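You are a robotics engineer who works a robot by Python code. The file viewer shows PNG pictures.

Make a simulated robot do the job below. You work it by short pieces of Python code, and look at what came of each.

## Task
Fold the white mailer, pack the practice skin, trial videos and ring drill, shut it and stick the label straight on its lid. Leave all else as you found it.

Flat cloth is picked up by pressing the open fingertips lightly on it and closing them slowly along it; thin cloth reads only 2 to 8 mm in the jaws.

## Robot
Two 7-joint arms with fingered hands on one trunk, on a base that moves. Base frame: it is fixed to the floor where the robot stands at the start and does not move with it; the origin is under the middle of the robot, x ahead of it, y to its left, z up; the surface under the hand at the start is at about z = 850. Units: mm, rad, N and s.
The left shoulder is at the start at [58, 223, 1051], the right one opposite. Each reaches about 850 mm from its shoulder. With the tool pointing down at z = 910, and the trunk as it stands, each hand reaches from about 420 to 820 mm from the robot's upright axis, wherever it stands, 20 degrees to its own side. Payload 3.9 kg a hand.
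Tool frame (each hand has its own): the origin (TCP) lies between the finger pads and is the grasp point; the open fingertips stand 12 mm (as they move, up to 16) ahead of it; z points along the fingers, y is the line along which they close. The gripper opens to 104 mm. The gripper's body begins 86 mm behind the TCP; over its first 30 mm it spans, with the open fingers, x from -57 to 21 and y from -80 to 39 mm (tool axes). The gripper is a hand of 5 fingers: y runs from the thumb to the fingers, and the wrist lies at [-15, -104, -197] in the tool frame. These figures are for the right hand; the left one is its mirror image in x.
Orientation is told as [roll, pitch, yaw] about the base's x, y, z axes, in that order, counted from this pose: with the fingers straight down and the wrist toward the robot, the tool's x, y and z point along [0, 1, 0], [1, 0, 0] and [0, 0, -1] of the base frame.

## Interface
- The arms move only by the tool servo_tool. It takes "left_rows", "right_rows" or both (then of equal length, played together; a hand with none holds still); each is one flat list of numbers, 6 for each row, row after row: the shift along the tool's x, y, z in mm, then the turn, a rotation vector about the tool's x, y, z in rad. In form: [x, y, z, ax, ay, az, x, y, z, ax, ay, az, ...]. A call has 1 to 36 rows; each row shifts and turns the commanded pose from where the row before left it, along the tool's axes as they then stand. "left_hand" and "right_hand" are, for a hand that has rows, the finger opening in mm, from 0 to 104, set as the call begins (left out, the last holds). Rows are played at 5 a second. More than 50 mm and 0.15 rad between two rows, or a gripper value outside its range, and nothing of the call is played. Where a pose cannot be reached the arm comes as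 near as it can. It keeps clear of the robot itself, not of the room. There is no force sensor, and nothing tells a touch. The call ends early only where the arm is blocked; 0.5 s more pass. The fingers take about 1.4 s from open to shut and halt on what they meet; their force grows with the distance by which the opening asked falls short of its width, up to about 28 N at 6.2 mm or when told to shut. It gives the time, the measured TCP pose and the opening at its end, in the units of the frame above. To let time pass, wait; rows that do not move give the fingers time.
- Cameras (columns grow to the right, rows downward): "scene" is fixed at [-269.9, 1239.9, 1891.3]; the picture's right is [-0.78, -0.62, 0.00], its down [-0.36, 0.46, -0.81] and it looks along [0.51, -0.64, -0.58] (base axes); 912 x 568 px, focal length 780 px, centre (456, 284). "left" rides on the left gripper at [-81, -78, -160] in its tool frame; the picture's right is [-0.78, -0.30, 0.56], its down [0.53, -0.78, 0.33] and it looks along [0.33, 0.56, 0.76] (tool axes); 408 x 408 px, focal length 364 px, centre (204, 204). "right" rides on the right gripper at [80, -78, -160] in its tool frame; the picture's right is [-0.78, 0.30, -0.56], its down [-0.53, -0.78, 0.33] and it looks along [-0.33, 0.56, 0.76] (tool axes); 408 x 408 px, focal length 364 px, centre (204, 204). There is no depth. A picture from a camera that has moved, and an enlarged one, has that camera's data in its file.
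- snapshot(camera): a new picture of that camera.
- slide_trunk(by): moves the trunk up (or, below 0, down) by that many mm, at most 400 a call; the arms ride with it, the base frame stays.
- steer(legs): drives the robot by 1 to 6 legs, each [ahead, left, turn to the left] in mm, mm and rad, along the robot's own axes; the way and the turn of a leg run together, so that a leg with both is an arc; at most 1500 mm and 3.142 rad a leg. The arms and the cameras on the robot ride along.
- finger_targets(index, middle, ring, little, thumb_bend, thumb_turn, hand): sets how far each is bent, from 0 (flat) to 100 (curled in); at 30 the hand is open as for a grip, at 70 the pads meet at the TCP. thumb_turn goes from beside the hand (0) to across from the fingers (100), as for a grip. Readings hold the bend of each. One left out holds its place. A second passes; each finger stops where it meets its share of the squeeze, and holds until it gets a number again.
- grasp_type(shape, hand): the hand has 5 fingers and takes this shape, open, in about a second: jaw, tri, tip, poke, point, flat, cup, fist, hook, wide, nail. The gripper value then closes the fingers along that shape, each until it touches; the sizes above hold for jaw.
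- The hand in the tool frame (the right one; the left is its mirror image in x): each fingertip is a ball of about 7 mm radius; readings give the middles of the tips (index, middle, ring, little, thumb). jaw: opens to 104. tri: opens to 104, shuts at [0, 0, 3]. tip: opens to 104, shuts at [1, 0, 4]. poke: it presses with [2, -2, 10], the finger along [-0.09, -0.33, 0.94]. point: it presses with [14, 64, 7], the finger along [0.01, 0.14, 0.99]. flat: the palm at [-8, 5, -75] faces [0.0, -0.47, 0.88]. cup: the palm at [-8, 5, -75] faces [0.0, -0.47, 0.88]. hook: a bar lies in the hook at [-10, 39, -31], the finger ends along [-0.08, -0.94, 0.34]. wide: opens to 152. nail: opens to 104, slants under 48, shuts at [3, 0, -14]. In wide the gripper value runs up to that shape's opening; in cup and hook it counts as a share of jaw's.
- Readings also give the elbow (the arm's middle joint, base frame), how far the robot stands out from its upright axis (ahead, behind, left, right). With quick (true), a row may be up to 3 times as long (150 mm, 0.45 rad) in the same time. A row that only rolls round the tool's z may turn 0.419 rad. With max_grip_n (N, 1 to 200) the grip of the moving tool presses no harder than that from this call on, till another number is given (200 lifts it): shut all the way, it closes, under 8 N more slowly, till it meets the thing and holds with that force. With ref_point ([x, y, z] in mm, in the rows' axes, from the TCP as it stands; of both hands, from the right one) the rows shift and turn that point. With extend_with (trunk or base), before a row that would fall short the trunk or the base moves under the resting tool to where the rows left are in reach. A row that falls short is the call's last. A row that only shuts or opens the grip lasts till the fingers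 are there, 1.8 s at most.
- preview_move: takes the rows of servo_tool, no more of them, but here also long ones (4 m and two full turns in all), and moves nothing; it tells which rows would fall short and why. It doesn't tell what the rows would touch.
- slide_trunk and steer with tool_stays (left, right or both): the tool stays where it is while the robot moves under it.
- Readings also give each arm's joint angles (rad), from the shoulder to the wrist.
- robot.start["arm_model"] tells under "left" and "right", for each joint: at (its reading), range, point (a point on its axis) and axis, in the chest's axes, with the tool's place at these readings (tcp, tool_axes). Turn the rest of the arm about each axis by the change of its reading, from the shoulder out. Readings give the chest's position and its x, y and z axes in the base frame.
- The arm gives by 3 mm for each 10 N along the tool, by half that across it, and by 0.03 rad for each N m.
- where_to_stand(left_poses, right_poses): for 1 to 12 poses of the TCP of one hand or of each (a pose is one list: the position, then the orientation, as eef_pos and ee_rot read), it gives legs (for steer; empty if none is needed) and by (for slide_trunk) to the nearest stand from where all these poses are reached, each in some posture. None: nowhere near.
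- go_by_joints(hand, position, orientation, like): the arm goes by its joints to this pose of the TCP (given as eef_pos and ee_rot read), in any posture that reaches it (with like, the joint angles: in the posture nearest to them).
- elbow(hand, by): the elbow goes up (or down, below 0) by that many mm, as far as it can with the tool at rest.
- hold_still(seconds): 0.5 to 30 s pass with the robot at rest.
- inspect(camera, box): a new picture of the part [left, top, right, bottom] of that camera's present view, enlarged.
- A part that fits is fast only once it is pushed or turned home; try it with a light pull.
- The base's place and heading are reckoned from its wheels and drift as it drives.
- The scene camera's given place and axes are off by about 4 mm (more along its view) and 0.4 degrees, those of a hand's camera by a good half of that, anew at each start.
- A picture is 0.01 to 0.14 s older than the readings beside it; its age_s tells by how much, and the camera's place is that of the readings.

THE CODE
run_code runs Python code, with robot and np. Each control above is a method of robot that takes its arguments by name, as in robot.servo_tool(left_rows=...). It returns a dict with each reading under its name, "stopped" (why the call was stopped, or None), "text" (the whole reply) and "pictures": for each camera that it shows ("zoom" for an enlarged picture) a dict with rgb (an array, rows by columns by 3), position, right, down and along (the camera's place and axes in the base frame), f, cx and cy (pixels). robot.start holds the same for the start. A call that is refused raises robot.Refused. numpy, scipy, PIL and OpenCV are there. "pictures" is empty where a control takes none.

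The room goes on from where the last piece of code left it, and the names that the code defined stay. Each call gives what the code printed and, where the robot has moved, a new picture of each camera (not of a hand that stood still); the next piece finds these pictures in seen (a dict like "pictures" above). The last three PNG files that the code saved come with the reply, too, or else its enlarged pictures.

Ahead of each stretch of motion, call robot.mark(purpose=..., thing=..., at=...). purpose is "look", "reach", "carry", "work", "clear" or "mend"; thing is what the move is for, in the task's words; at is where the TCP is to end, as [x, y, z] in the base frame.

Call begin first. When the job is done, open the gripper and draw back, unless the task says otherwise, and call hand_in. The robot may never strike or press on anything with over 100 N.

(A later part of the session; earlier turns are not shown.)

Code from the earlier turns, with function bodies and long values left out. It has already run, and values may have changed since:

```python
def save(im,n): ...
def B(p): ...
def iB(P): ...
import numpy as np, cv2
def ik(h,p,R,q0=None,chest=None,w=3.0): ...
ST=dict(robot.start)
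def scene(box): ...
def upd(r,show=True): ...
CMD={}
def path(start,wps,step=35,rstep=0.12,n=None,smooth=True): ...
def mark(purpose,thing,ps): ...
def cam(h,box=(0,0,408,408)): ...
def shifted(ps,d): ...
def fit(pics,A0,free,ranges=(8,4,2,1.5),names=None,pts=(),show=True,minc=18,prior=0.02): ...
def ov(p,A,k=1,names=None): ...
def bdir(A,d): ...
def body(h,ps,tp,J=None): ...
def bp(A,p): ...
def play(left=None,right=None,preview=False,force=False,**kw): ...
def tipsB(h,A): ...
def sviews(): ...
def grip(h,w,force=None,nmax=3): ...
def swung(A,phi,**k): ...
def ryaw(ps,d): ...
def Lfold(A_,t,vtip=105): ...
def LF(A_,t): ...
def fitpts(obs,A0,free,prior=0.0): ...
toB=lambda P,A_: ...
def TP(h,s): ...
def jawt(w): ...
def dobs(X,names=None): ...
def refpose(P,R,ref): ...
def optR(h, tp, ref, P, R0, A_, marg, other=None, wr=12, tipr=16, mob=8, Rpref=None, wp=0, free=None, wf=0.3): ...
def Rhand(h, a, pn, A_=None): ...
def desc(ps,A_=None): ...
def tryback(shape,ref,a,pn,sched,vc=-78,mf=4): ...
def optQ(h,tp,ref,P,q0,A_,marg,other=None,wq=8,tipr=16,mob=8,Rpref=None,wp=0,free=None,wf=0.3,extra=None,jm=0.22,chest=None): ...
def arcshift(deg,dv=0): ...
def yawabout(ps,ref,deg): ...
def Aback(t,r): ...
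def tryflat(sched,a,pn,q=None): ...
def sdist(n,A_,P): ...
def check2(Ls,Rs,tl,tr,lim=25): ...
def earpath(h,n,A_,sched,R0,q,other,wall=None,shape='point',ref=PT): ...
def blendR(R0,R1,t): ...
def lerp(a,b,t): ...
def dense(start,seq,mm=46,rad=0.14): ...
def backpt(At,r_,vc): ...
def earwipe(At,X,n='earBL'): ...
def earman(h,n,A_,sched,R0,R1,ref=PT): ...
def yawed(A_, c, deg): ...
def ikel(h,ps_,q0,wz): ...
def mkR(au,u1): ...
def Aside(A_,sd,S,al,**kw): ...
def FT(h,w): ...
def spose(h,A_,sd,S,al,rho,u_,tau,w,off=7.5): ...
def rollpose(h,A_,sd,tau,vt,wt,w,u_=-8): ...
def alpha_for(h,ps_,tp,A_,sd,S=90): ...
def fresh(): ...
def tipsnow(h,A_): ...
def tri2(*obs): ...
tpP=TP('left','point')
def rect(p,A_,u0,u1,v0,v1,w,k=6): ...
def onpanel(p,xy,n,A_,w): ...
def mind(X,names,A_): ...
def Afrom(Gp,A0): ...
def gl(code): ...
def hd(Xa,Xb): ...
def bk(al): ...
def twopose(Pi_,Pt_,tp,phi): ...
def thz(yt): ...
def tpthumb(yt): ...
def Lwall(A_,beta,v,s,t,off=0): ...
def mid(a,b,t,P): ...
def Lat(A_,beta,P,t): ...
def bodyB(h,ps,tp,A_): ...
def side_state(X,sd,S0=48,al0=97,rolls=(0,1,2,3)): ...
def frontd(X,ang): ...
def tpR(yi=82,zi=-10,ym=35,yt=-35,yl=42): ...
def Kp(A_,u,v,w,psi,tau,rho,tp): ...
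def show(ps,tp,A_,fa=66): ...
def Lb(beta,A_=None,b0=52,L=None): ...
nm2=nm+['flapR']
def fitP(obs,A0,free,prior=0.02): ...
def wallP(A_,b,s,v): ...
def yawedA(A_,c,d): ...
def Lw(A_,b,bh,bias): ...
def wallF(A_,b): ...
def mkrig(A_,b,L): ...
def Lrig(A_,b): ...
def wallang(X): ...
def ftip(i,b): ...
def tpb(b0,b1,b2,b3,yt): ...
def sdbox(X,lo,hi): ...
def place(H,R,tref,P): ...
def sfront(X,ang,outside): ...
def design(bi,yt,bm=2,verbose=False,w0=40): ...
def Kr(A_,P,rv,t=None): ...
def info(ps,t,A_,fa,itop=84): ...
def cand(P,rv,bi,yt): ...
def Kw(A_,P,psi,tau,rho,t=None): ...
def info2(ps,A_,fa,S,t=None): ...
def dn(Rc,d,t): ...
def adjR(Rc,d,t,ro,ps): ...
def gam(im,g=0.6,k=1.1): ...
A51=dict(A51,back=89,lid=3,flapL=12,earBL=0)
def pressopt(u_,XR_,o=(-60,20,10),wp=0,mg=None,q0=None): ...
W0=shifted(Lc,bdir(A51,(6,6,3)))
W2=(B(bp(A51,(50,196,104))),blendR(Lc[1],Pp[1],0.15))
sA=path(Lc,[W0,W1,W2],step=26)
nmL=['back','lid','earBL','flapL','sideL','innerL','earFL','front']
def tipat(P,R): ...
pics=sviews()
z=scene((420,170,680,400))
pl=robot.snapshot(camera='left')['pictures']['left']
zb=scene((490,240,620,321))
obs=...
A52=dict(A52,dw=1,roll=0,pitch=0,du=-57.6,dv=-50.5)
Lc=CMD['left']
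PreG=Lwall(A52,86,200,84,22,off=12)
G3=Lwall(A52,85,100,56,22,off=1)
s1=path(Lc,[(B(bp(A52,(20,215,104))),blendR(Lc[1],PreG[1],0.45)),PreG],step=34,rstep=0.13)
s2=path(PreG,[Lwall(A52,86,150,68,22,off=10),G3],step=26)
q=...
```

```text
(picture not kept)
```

```python
import inspect
r=robot.snapshot(camera='scene')
from PIL import Image
Image.fromarray(r['pictures']['scene']['rgb']).save('s_full.png')
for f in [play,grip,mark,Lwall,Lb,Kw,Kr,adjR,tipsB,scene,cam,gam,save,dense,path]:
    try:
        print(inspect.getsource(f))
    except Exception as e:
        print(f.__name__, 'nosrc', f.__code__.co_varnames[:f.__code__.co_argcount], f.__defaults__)
print(A52)
```

```text
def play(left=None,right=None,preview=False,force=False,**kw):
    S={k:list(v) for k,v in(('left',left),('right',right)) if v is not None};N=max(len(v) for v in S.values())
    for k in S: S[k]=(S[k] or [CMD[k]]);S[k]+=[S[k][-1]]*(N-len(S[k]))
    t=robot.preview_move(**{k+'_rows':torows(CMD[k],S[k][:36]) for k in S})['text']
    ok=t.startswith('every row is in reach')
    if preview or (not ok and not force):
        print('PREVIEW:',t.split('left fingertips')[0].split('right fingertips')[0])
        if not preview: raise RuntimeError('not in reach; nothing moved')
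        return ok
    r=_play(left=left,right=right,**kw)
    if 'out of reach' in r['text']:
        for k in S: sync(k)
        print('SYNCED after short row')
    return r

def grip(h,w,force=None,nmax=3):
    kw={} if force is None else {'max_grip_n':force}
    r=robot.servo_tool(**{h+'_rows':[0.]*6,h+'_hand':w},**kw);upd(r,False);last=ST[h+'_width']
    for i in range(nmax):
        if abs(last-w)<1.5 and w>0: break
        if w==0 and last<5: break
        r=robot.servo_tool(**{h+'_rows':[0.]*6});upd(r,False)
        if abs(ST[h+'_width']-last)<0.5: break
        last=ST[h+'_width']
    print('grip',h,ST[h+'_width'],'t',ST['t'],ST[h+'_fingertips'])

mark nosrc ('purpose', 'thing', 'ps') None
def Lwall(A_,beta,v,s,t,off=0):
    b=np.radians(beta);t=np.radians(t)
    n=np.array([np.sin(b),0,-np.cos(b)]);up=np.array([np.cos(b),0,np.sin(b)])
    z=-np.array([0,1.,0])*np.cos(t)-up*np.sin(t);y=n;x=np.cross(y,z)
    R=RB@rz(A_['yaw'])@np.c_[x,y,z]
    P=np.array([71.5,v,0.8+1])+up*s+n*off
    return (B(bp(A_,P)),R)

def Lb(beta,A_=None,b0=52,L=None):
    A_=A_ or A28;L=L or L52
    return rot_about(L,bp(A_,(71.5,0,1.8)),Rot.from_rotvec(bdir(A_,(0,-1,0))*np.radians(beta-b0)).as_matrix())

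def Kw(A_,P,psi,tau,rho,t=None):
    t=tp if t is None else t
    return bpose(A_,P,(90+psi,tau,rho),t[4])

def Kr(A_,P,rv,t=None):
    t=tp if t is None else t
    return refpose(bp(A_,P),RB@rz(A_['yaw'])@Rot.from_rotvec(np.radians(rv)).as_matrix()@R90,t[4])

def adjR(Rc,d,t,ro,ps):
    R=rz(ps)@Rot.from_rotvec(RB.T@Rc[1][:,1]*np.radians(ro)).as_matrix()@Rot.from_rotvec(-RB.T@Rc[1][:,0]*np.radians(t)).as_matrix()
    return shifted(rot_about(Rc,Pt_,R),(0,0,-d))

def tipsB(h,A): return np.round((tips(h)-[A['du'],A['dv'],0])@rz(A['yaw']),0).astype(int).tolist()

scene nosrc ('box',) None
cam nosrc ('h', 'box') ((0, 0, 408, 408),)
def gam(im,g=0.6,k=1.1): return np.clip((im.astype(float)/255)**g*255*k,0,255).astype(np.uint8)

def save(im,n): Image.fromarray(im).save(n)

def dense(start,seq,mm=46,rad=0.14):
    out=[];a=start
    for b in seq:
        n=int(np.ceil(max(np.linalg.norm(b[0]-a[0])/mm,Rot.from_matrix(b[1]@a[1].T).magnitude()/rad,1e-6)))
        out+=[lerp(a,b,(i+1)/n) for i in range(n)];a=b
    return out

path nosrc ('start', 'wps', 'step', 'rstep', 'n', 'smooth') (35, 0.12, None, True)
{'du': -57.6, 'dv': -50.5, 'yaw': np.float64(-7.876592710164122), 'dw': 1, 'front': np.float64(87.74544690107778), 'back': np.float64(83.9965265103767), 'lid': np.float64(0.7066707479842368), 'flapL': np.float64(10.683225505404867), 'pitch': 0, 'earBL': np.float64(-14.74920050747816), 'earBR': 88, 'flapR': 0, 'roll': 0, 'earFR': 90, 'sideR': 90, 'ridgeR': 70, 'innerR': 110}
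at 385 s; pictures: s_full.png
```

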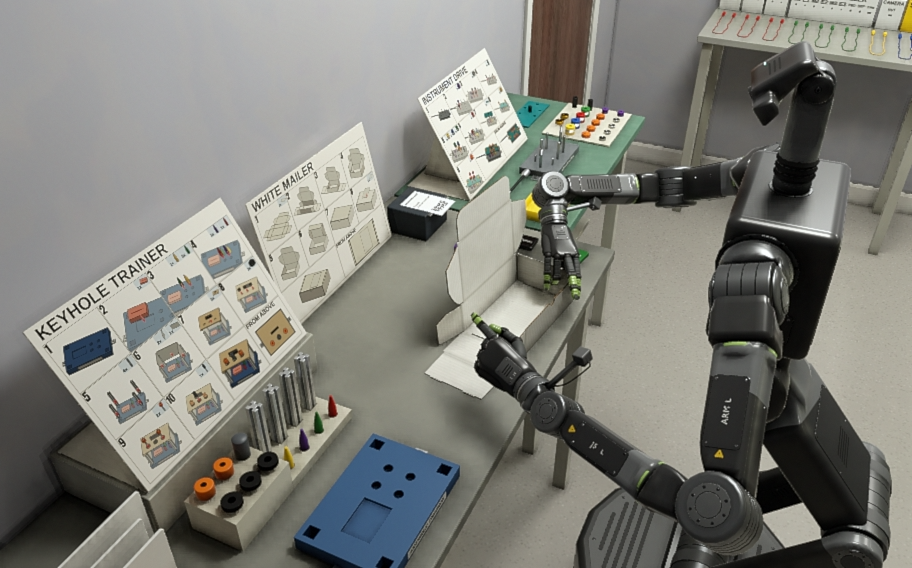

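```python
p=scene((410,170,630,410));save(gam(p['rgb'],0.8,1.0),'a.png')
pl=cam('left');pr=cam('right')
save(np.hstack([gam(pl['rgb']),gam(pr['rgb'])]),'b.png')
p2=scene((495,245,595,315));save(gam(p2['rgb']),'c.png')
for nme,s in (('s1',s1),('s2',s2)):
    print(nme,[np.round(iB(x[0])).astype(int).tolist() for x in s])
print(np.round(iB(G3[0])), tipsB('right',A52), tipsB('left',A52))
print({k:ST[k] for k in ST if 'bend' in k or 'width' in k})
print([k for k in ST])
```

```text
s1 [[-64, 164, 104], [-31, 163, 104], [-3, 159, 104], [21, 152, 100], [42, 145, 94], [58, 135, 85]]
s2 [[55, 116, 78], [51, 96, 72], [46, 77, 66], [40, 57, 62], [33, 38, 57]]
[33. 38. 57.] [[-101, -66, 55], [-109, -37, 78], [-23, -104, 45], [-29, -68, 48], [-38, -125, 20]] [[-25, 218, 153], [-105, 250, 118], [-105, 262, 108], [-102, 274, 101], [-64, 226, 149]]
{'left_width': 0.0, 'left_bend': [26.0, 97.0, 96.0, 95.0, 100.0, 63.0], 'right_width': 78.9, 'right_bend': [21.0, 2.0, 78.0, 59.0, 49.0, 100.0]}
['stopped', 'text', 't', 'left_eef_pos', 'left_ee_rot', 'left_width', 'left_shape', 'left_bend', 'left_fingertips', 'left_joint angles', 'left_elbow', 'right_eef_pos', 'right_ee_rot', 'right_width', 'right_shape', 'right_bend', 'right_fingertips', 'right_joint angles', 'right_elbow', 'trunk travel left (down, up)', 'robot x, y, heading', 'stands out', 'chest position', 'chest axes', 'pictures', 'arm_model', "left joints allow a turn about the tool's z of", "right joints allow a turn about the tool's z of", 'right hand out of reach, approached as far as the arm can', 'every row is in reach', 'right fingertips at the last pose, as now bent (base frame)']
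at 385 s; pictures: a.png, b.png, c.png
```

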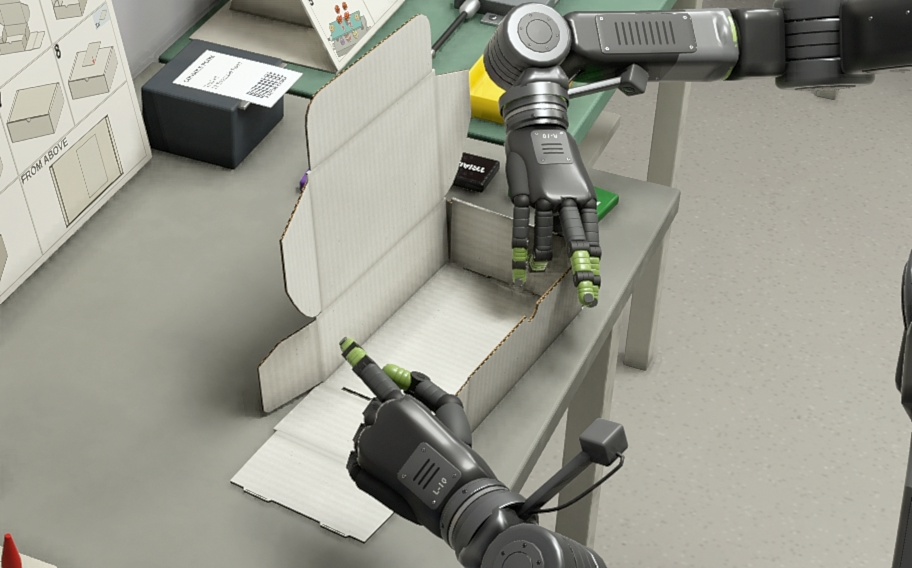

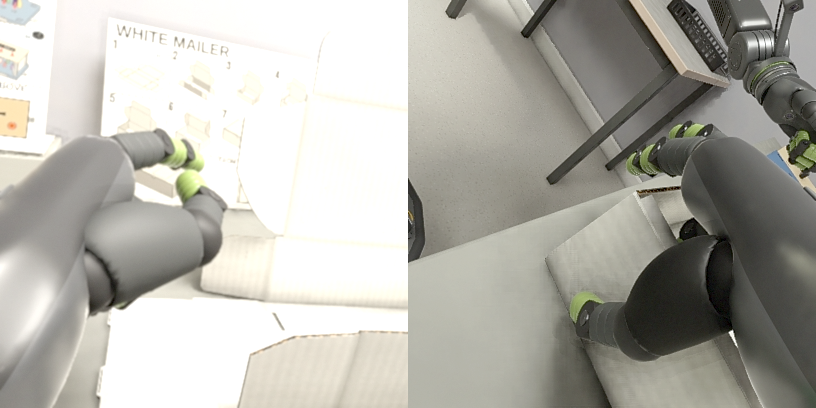

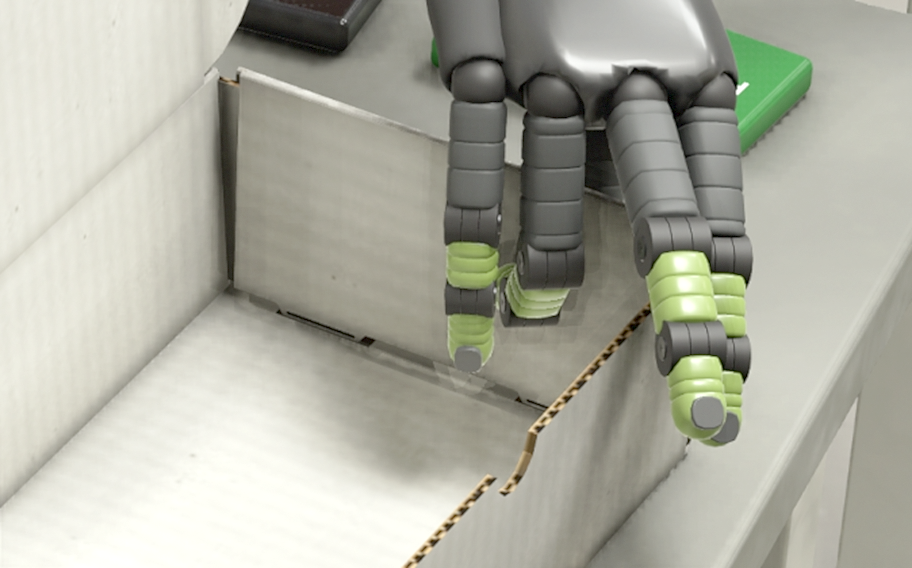

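```python
mark('reach','white mailer',G3)
play(left=s1)
r=robot.grasp_type(shape='jaw',hand='left');upd(r,False)
play(left=s2,left_hand=60)
print(tipsB('left',A52))
p=scene((410,170,630,410));save(gam(p['rgb'],0.8,1.0),'a.png')
pl=cam('left');save(pl['rgb'],'b.png')
```

```text
NOTE ["left joints allow a turn about the tool's z of: [0.873, -0.175]"]
t 387.1
left [ 56.6 135.1  84.9] point 96.0  err [-1.7 -0.2  0.1] [ 0.   0.  -0.1] q [ 1.26  0.89 -1.62  1.18 -0.19  0.69  2.79] elb [-291.  402.  266.]
right [-122.2 -153.4   29.5] fingers 78.8  err [ 3.8  1.8 -0.6] [ 0.  -0.   0.3] q [ 0.89  0.6  -0.94  1.49  1.93 -1.53 -1.51] elb [-278. -462.  168.]
NOTE ["left joints allow a turn about the tool's z of: [1.222, -0.524]"]
t 390.1
left [33.  38.2 56. ] jaw 59.2  err [ 0.2  0.3 -1.5] [ 0.2 -0.4 -0.2] q [ 1.24  0.81 -1.7   1.38 -0.11  0.4   2.73] elb [-275.  382.  252.]
right [-122.  -154.    29.4] fingers 79.1  err [ 4.   1.3 -0.7] [0.1 0.1 0.3] q [ 0.89  0.6  -0.94  1.49  1.93 -1.53 -1.51] elb [-281. -463.  169.]
[[114, 95, 57], [114, 100, 41], [112, 111, 27], [115, 126, 17], [41, 98, 58]]
at 390 s; pictures: scene, left, a.png, b.png
```

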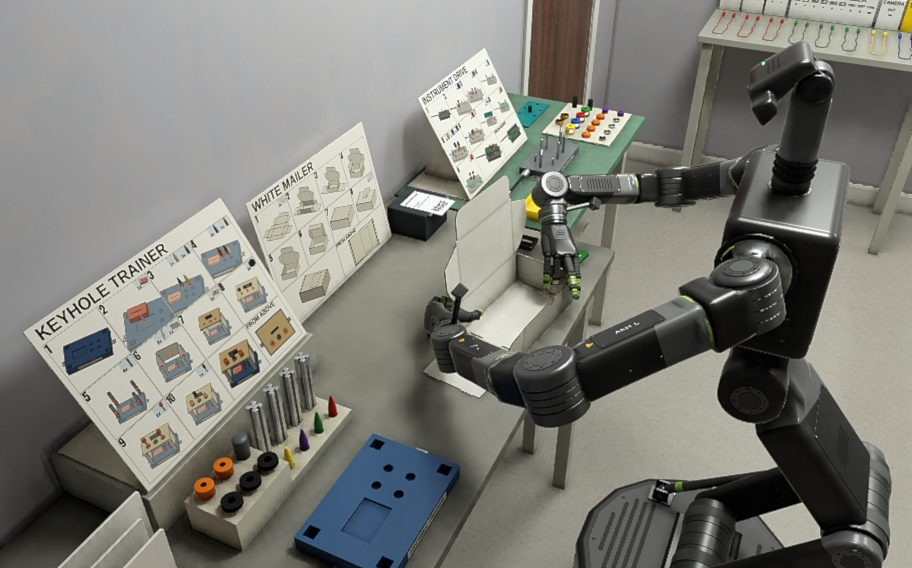

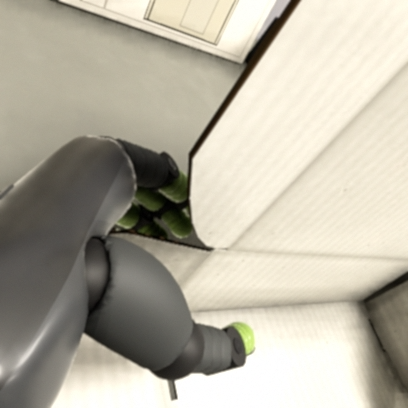

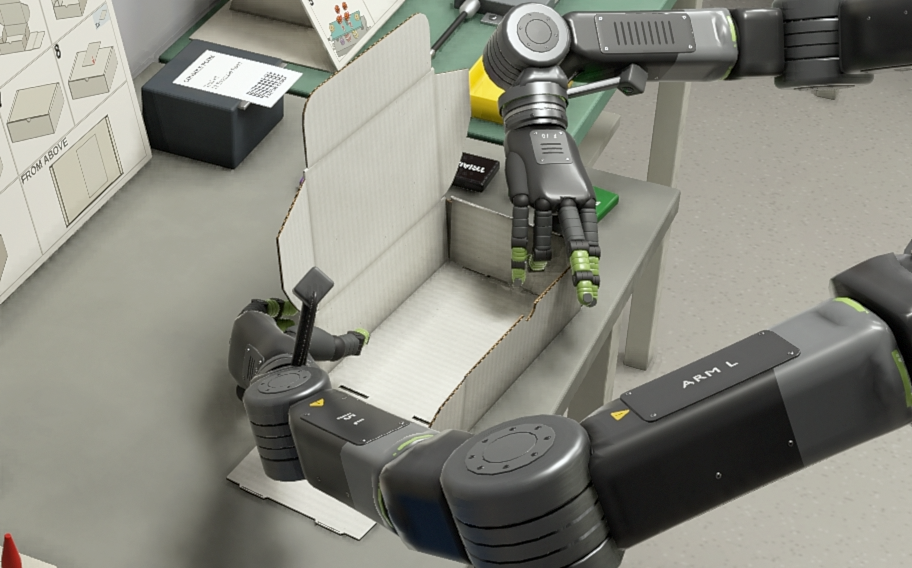

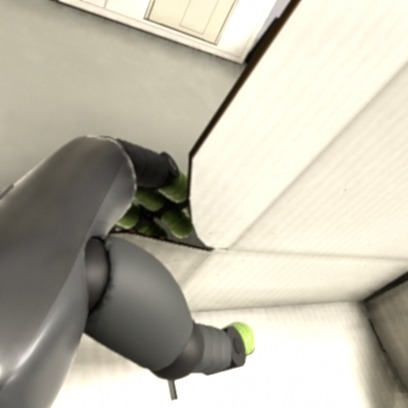

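```python
pics=[scene([400,310,560,430]),scene([430,170,600,340]),scene([450,215,610,345]),cam('left')]
A53=fit(pics,dict(A52),['du','dv','yaw','back','lid','front','flapL'],names=nm2)
print({k:round(float(v),1) for k,v in A53.items()})
save(ov(pics[1],A53,1),'a.png');save(ov(pics[0],A53,1),'b.png');save(ov(pics[3],A53,1),'c.png')
print(tipsB('left',A53),tipsB('right',A53))
```

```text
{'du': -56.1, 'dv': -51.4, 'yaw': -8.5, 'back': 82.6, 'lid': 2.2, 'front': 88.1, 'flapL': 11.0} n 483 inl 431 med 0.28
{'du': -56.1, 'dv': -51.4, 'yaw': -8.5, 'dw': 1.0, 'front': 88.1, 'back': 82.6, 'lid': 2.2, 'flapL': 11.0, 'pitch': 0.0, 'earBL': -14.7, 'earBR': 88.0, 'flapR': 0.0, 'roll': 0.0, 'earFR': 90.0, 'sideR': 90.0, 'ridgeR': 70.0, 'innerR': 110.0}
[[112, 96, 57], [111, 102, 41], [109, 112, 27], [112, 128, 17], [39, 99, 58]] [[-101, -67, 54], [-110, -38, 77], [-23, -105, 44], [-29, -69, 48], [-37, -127, 20]]
at 390 s; pictures: a.png, b.png, c.png
```

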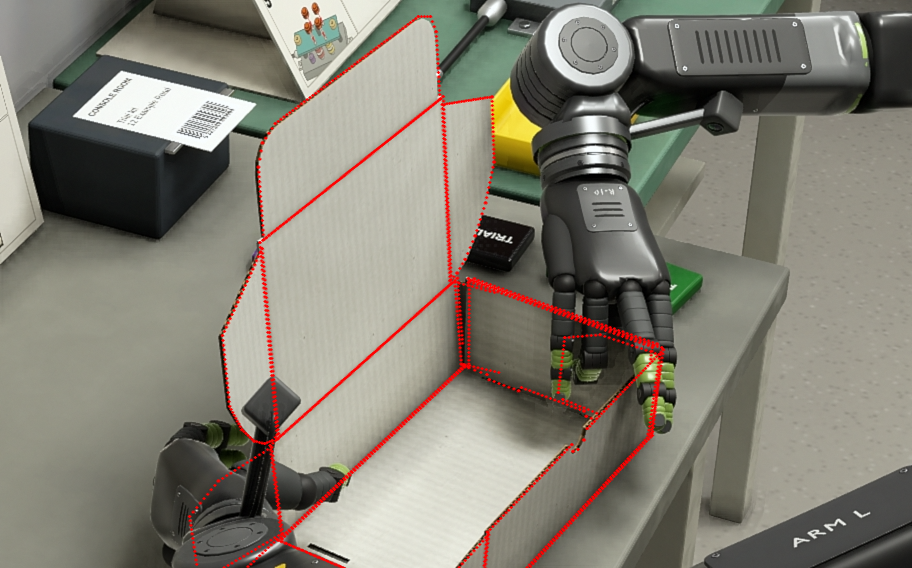

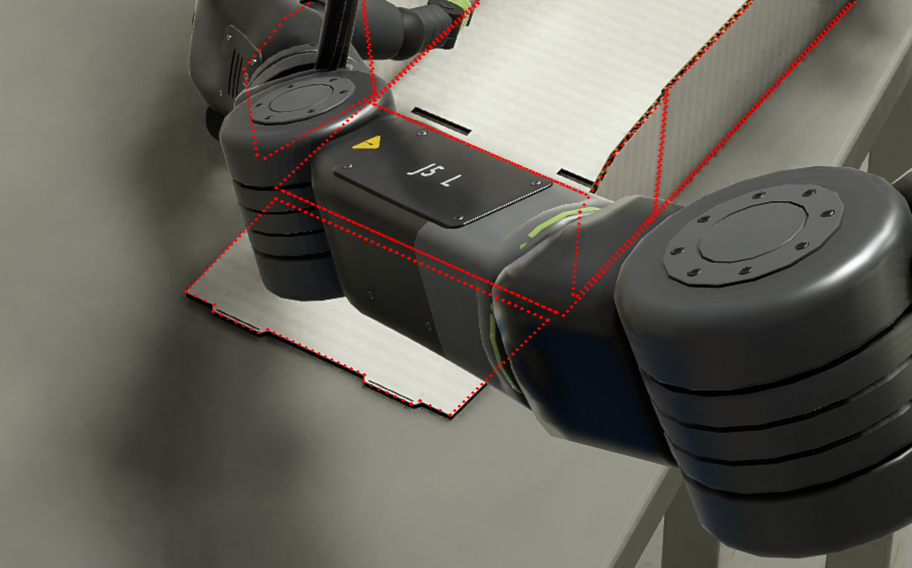

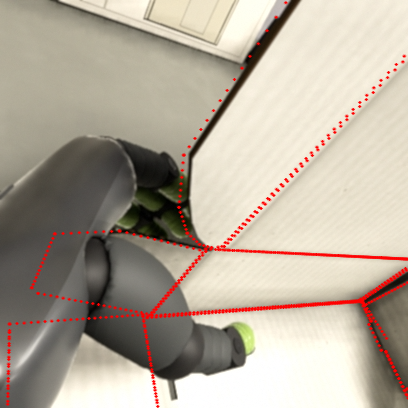

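```python
G4=Lwall(A53,83.5,100,56,22)
mark('work','white mailer',G4)
play(left=[G4],left_hand=0)
grip('left',0)
print(tipsB('left',A53))
p=scene((430,170,600,340));save(gam(p['rgb'],0.8,1.0),'a.png')
```

```text
NOTE ["left joints allow a turn about the tool's z of: [1.222, -0.524]"]
t 391.6
left [34.3 36.6 57.3] jaw 24.3  err [-1.4  0.6 -0.1] [ 0.1 -0.2 -0.1] q [ 1.27  0.79 -1.73  1.36 -0.11  0.42  2.78] elb [-269.  380.  259.]
right [-122.  -154.    29.4] fingers 79.2  err [ 4.   1.3 -0.7] [0.1 0.1 0.3] q [ 0.89  0.6  -0.94  1.49  1.93 -1.53 -1.51] elb [-281. -463.  169.]
grip left 0.0 t 392.5 [[-6.2, 4.8, 4.0], [10.5, 4.8, 4.1], [28.8, 3.6, -0.2], [42.9, 6.2, -12.2], [0.3, -11.6, 3.7]]
[[82, 95, 61], [80, 101, 46], [77, 112, 31], [79, 128, 22], [65, 97, 57]]
at 392 s; pictures: scene, left, a.png
```

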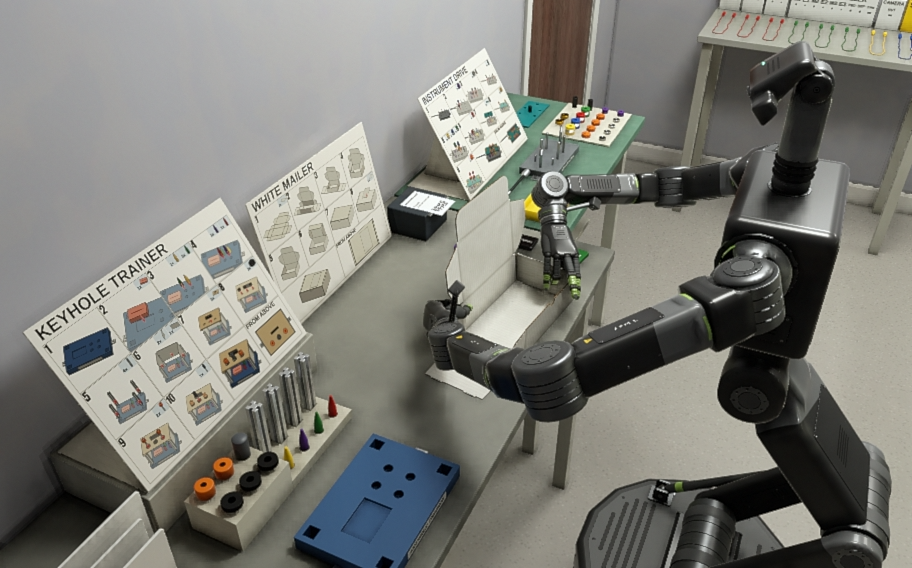

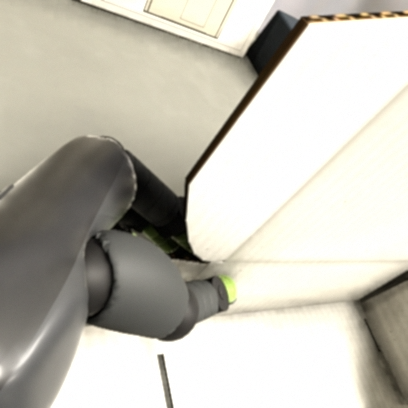

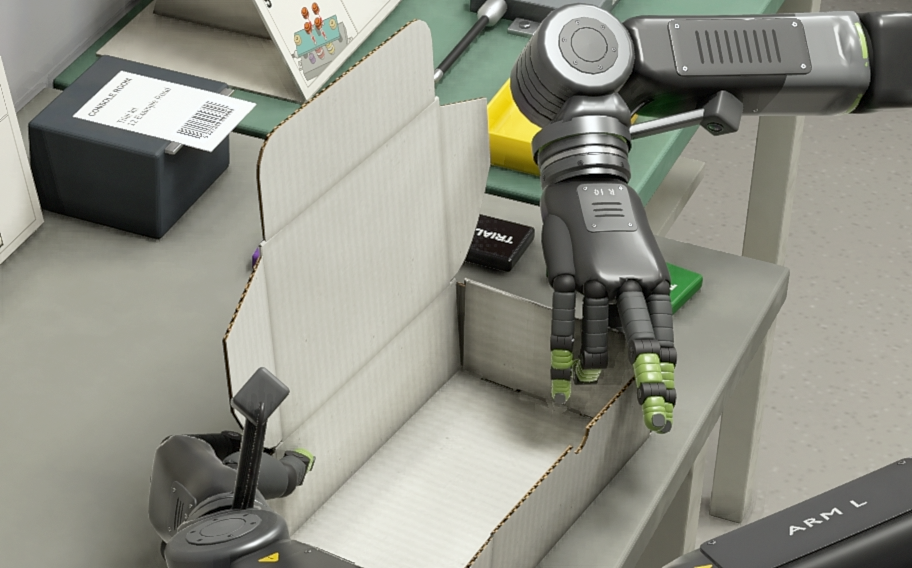

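```python
def refit(A0,free=('du','dv','yaw','back','lid','front','flapL'),useL=False,boxes=([400,310,560,430],[430,170,600,340],[450,215,610,345]),names=None,**kw):
    pics=[scene(list(b)) for b in boxes]+([cam('left')] if useL else [])
    A_=fit(pics,dict(A0),list(free),names=names or nm2,**kw)
    return A_,pics
A54,pics=refit(A53,ranges=(14,8,4,2,1.5))
save(ov(pics[1],A54,1),'a.png');save(ov(pics[0],A54,1),'b.png')
print(tipsB('left',A54),tipsB('right',A54))
```

```text
{'du': -46.4, 'dv': -51.8, 'yaw': -7.2, 'back': 93.2, 'lid': -9.3, 'front': 79.4, 'flapL': 10.0} n 378 inl 346 med 0.23
[[74, 92, 61], [73, 98, 46], [70, 109, 31], [72, 126, 22], [57, 95, 57]] [[-112, -65, 54], [-120, -36, 77], [-35, -105, 44], [-41, -69, 48], [-49, -126, 20]]
at 392 s; pictures: a.png, b.png
```

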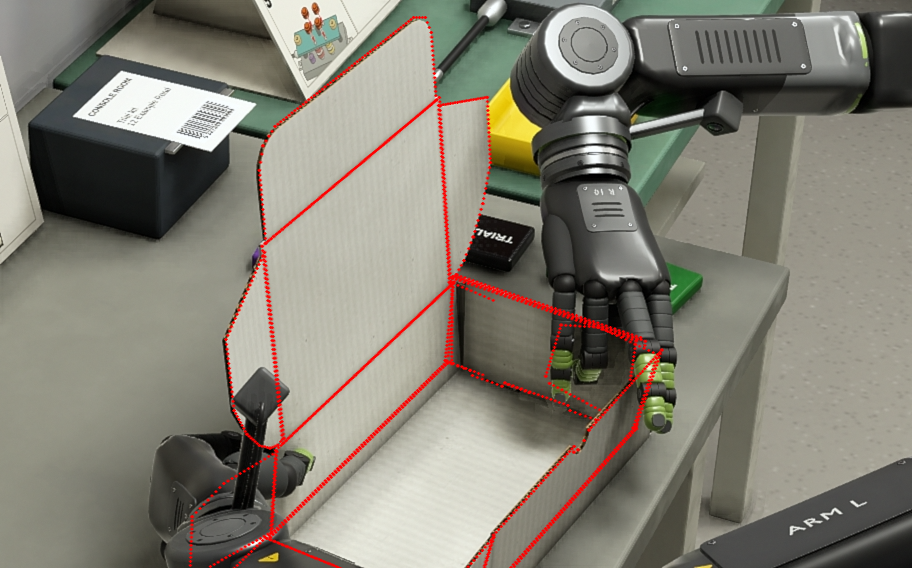

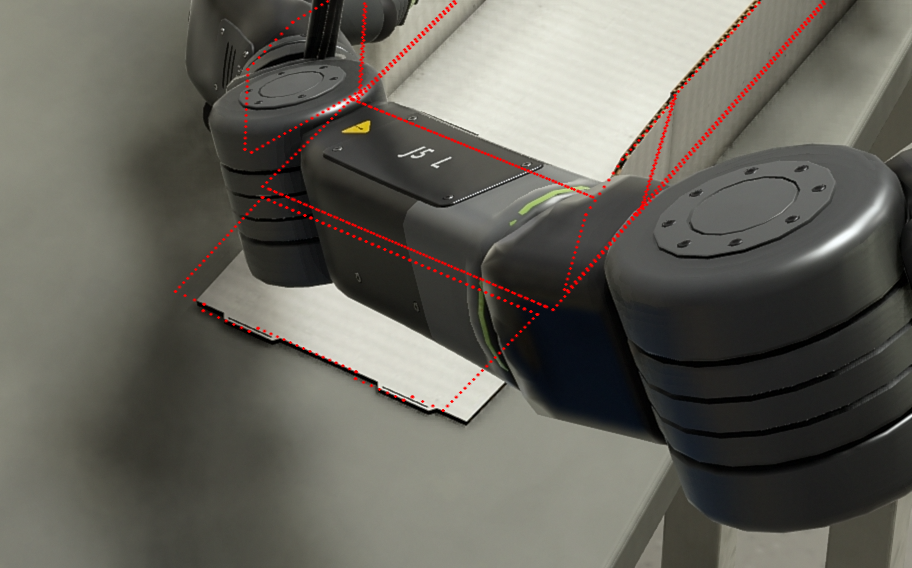

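```python
A0=dict(A53);A0.update(yaw=-6.5,du=-58,back=84)
A54=fit(pics,A0,['du','dv','yaw'],names=['sideL','innerL','front','bottom'],ranges=(8,4,2,1.5))
A54=fit(pics,A54,['back','lid','flapL'],names=nm2,ranges=(12,6,3,1.5))
A54=fit(pics,A54,['du','dv','yaw','back','lid','front','flapL'],names=nm2,ranges=(3,2,1.5))
save(ov(pics[1],A54,1),'a.png');save(ov(pics[0],A54,1),'b.png')
print(tipsB('left',A54),tipsB('right',A54))
```

```text
{'du': -58.0, 'dv': -50.5, 'yaw': -7.4} n 171 inl 164 med 0.28
{'back': 82.8, 'lid': 1.6, 'flapL': 10.7} n 416 inl 367 med 0.29
{'du': -58.0, 'dv': -50.3, 'yaw': -7.4, 'back': 83.0, 'lid': 1.3, 'front': 88.2, 'flapL': 10.6} n 418 inl 366 med 0.29
[[86, 92, 61], [84, 98, 46], [81, 109, 31], [83, 126, 22], [69, 95, 57]] [[-101, -66, 54], [-108, -37, 77], [-24, -105, 44], [-29, -69, 48], [-37, -127, 20]]
at 392 s; pictures: a.png, b.png
```

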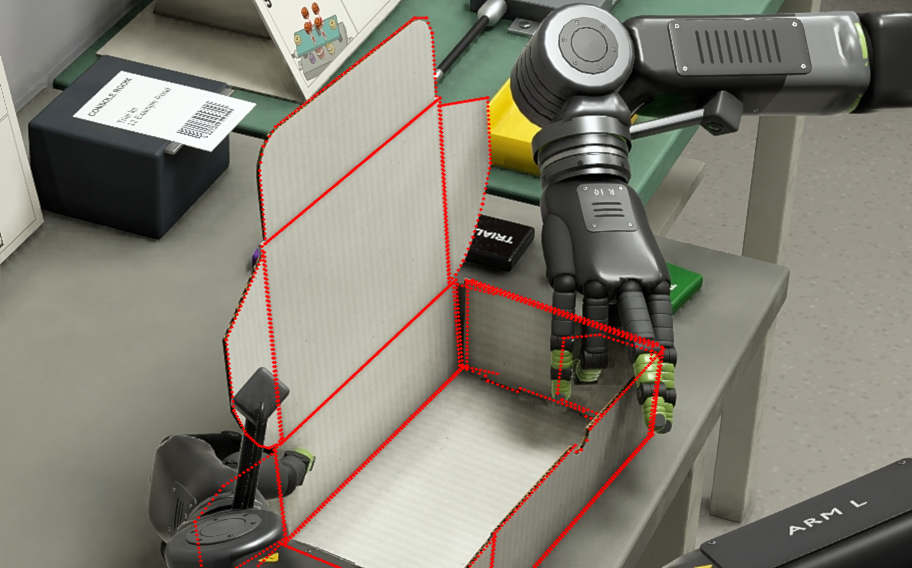

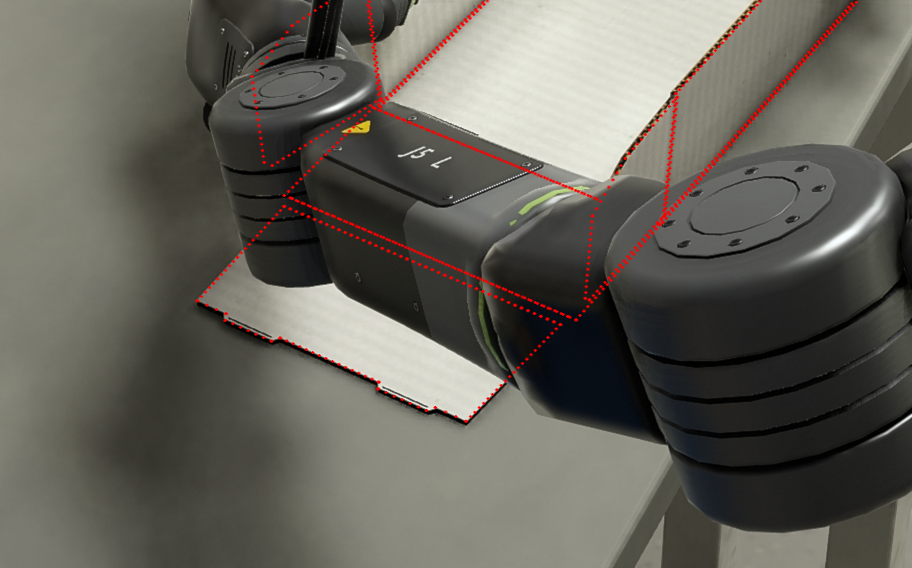

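```python
L0=CMD['left']
seq=[Lb(b,A54,0,L0) for b in (2.5,5,7.5)]
mark('work','white mailer',seq[-1])
play(left=seq)
A0=dict(A54);A0['back']=90
A55,pics=refit(A0,ranges=(6,3,2,1.5))
save(ov(pics[1],A55,1),'a.png')
p2=scene((495,245,595,315));save(gam(p2['rgb']),'c.png')
print(tipsB('left',A55),tipsB('right',A55))
```

```text
NOTE ["left joints allow a turn about the tool's z of: [1.222, -0.698]"]
t 393.5
left [28.5 37.3 57.5] jaw 0.0  err [ 0.1  0.3 -0.8] [ 0.2 -0.1 -0.2] q [ 1.15  0.83 -1.58  1.4  -0.1   0.39  2.59] elb [-285.  387.  238.]
right [-123.  -153.9   31.1] fingers 80.0  err [2.9 1.3 1. ] [0.1 0.1 0.3] q [ 0.89  0.6  -0.94  1.49  1.93 -1.53 -1.51] elb [-281. -463.  169.]
{'du': -60.3, 'dv': -51.7, 'yaw': -6.3, 'back': 87.3, 'lid': -3.4, 'front': 85.8, 'flapL': 6.5} n 284 inl 270 med 0.19
[[82, 92, 61], [82, 101, 45], [80, 109, 31], [84, 126, 24], [70, 96, 58]] [[-101, -62, 56], [-108, -33, 79], [-24, -103, 46], [-29, -67, 50], [-38, -124, 21]]
at 393 s; pictures: scene, left, a.png, c.png
```

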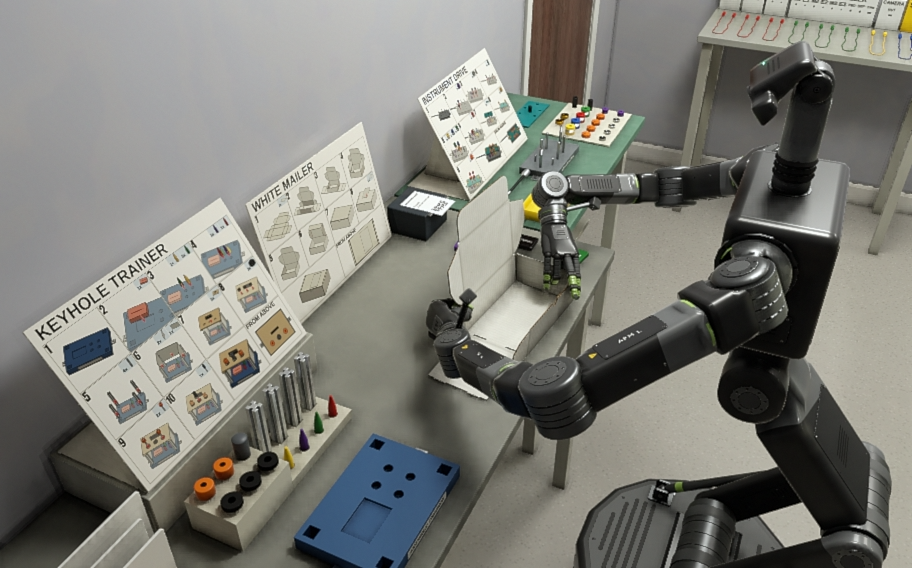

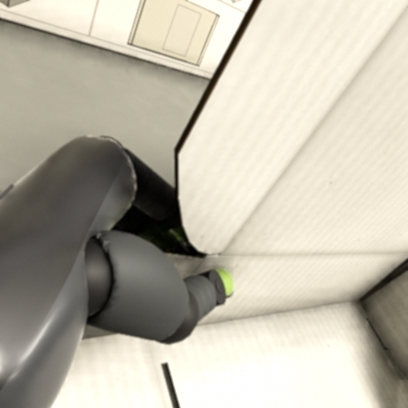

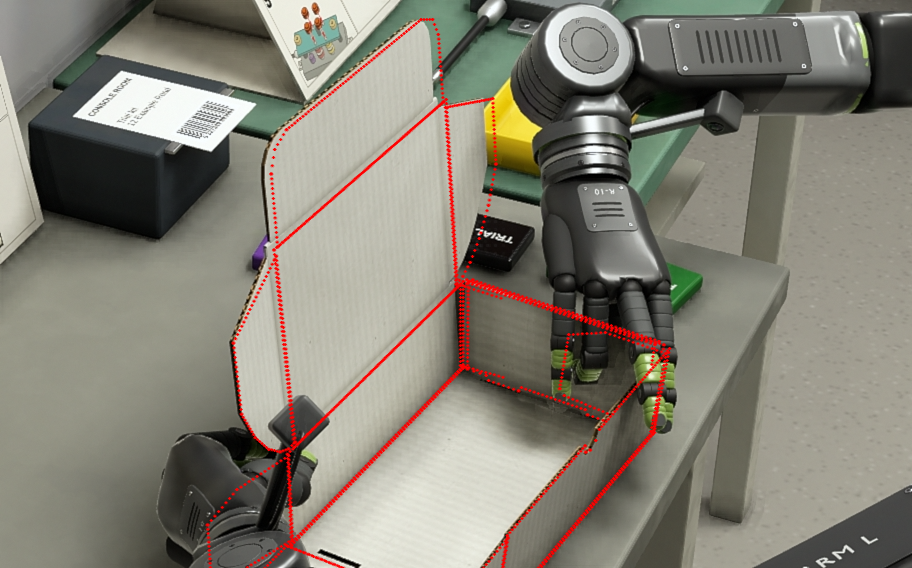

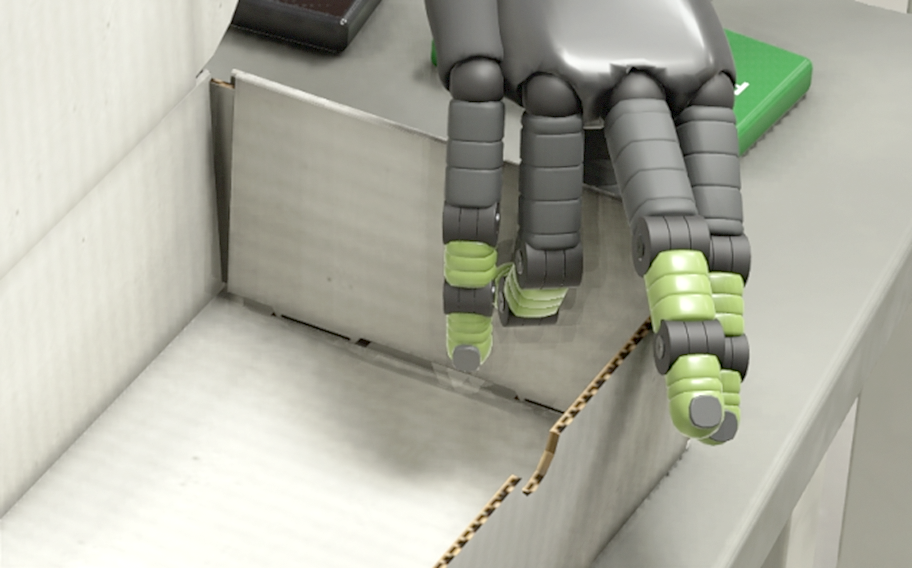

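```python
def refit2(A0,pics=None,**kw):
    pics=pics or [scene([400,310,560,430]),scene([430,170,600,340]),scene([450,215,610,345])]
    A_=fit(pics,dict(A0),['du','dv','yaw'],names=['sideL','innerL','bottom'],ranges=(10,6,3,1.5))
    A_=fit(pics,A_,['back','lid','flapL','front'],names=nm2,ranges=(14,8,4,2,1.5))
    A_=fit(pics,A_,['du','dv','yaw','back','lid','front','flapL'],names=nm2,ranges=(3,2,1.5))
    return A_,pics
A0=dict(A54);A0.update(yaw=-5.5,back=83)
A55,pics=refit2(A0,pics)
save(ov(pics[1],A55,1),'a.png');save(ov(pics[0],A55,1),'b.png')
print(tipsB('left',A55),tipsB('right',A55))
pr=cam('right');save(gam(pr['rgb']),'c.png')
```

```text
{'du': -59.7, 'dv': -51.8, 'yaw': -6.2} n 96 inl 94 med 0.15
{'back': 83.2, 'lid': 0.8, 'flapL': 10.6, 'front': 85.5} n 456 inl 410 med 0.31
{'du': -60.2, 'dv': -51.6, 'yaw': -6.3, 'back': 82.3, 'lid': 2.1, 'front': 85.8, 'flapL': 11.1} n 458 inl 421 med 0.31
[[82, 92, 61], [82, 101, 45], [80, 108, 31], [84, 126, 24], [70, 96, 58]] [[-101, -63, 56], [-108, -33, 79], [-24, -103, 46], [-29, -67, 50], [-38, -125, 21]]
at 393 s; pictures: a.png, b.png, c.png
```

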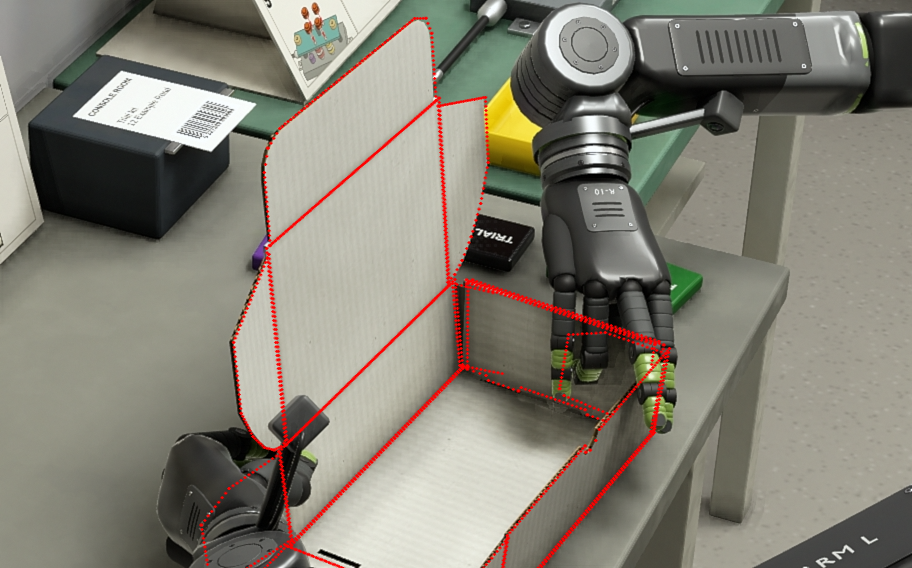

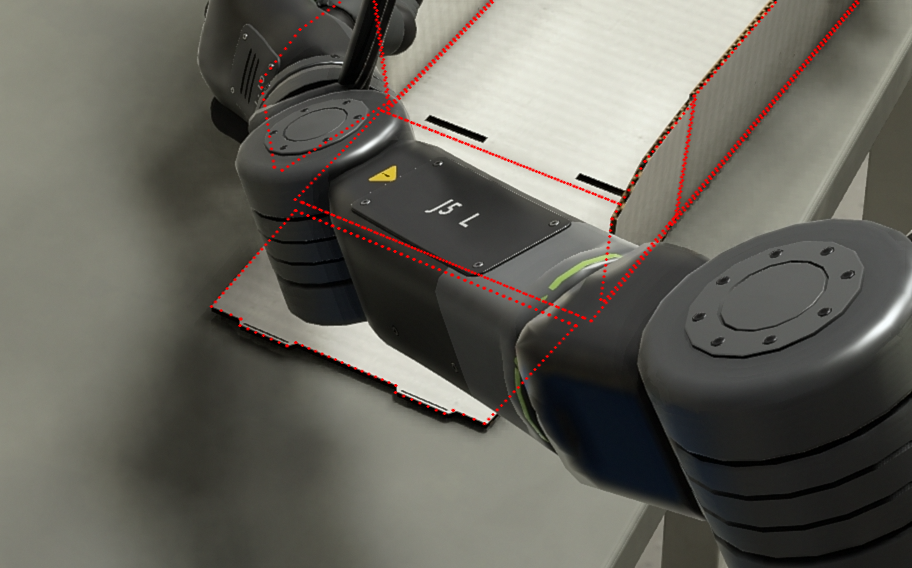

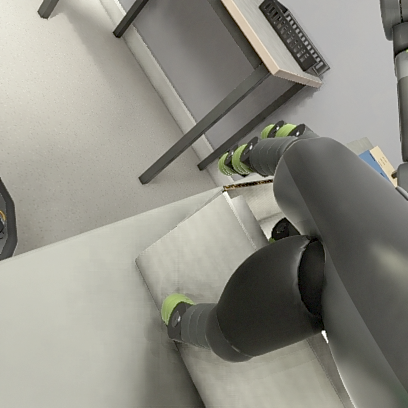

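```python
pl=cam('left',(328,268,408,408));save(gam(pl['rgb'],0.7,1.0),'a.png')
p2=scene((500,280,570,304));save(gam(p2['rgb']),'b.png')
print(ST['left_fingertips'],ST['right_fingertips'])
A56=fit(pics,dict(A55),['du','dv','dw','yaw','pitch','roll','back','lid','front','flapL'],names=nm2,ranges=(3,2,1.5))
print(tipsB('left',A56))
```

```text
[[-5.2, 4.2, 3.9], [13.0, 2.8, 2.3], [28.2, 0.6, 0.4], [41.7, 4.3, -13.3], [-1.3, -8.5, 2.3]] [[5.0, 71.8, -4.0], [-10.5, 103.8, -16.9], [-25.1, -9.1, -16.1], [-45.5, 20.4, -9.0], [1.6, -22.4, 3.2]]
{'du': -57.2, 'dv': -57.7, 'dw': -4.3, 'yaw': -6.2, 'pitch': -0.3, 'roll': -0.1, 'back': 82.8, 'lid': 1.0, 'front': 85.6, 'flapL': 10.7} n 467 inl 441 med 0.28
[[79, 98, 61], [78, 106, 45], [76, 114, 31], [81, 132, 24], [66, 101, 58]]
at 393 s; pictures: a.png, b.png
```

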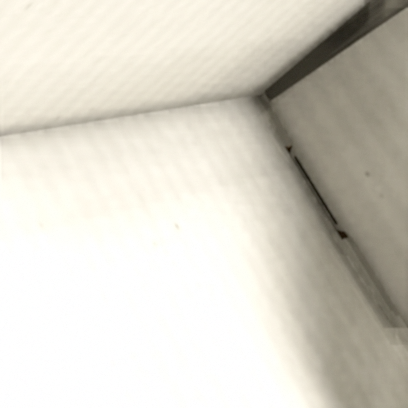

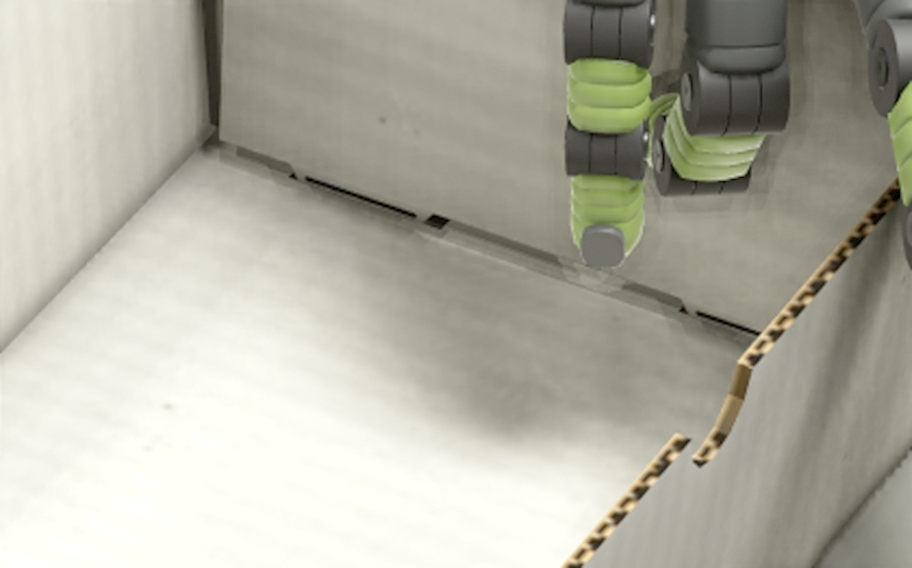

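```python
L0=CMD['left']
d=bdir(A55,(-1,0,0))
seq=[shifted(L0,(0,0,-3)),shifted(L0,(0,0,-5)),shifted(L0,d*2.5+[0,0,-5]),shifted(L0,d*5+[0,0,-5]),shifted(L0,d*7+[0,0,-5])]
print([np.round(iB(s[0]),1).tolist() for s in seq])
mark('work','white mailer',seq[-1])
play(left=seq)
A0=dict(A55);A0['back']=86
A56,pics=refit2(A0)
save(ov(pics[1],A56,1),'a.png')
p2=scene((495,245,595,315));save(gam(p2['rgb']),'c.png')
print(tipsB('left',A56),tipsB('right',A56))
```

```text
[[28.4, 37.0, 55.3], [28.4, 37.0, 53.3], [25.9, 37.3, 53.3], [23.4, 37.5, 53.3], [21.4, 37.8, 53.3]]
NOTE ["left joints allow a turn about the tool's z of: [1.222, -0.698]"]
t 394.8
left [24.  39.7 56.5] jaw 0.0  err [2.6 2.  3.2] [ 0.1 -0.3 -0.1] q [ 1.13  0.84 -1.57  1.42 -0.1   0.38  2.58] elb [-293.  393.  235.]
right [-124.1 -154.1   30.8] fingers 80.4  err [1.9 1.1 0.7] [ 0.  -0.   0.2] q [ 0.89  0.61 -0.94  1.49  1.93 -1.53 -1.51] elb [-281. -463.  169.]
{'du': -50.7, 'dv': -51.9, 'yaw': -4.9} n 63 inl 57 med 0.22
{'back': 93.2, 'lid': -8.9, 'flapL': 11.1, 'front': 72.6} n 367 inl 290 med 0.32
{'du': -48.5, 'dv': -51.9, 'yaw': -4.5, 'back': 96.1, 'lid': -12.5, 'front': 71.5, 'flapL': 10.0} n 367 inl 319 med 0.27
[[68, 90, 62], [67, 99, 43], [66, 107, 30], [71, 123, 22], [56, 95, 57]] [[-115, -60, 56], [-122, -31, 79], [-40, -103, 46], [-44, -67, 49], [-55, -126, 21]]
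at 395 s; pictures: scene, left, a.png, c.png
```

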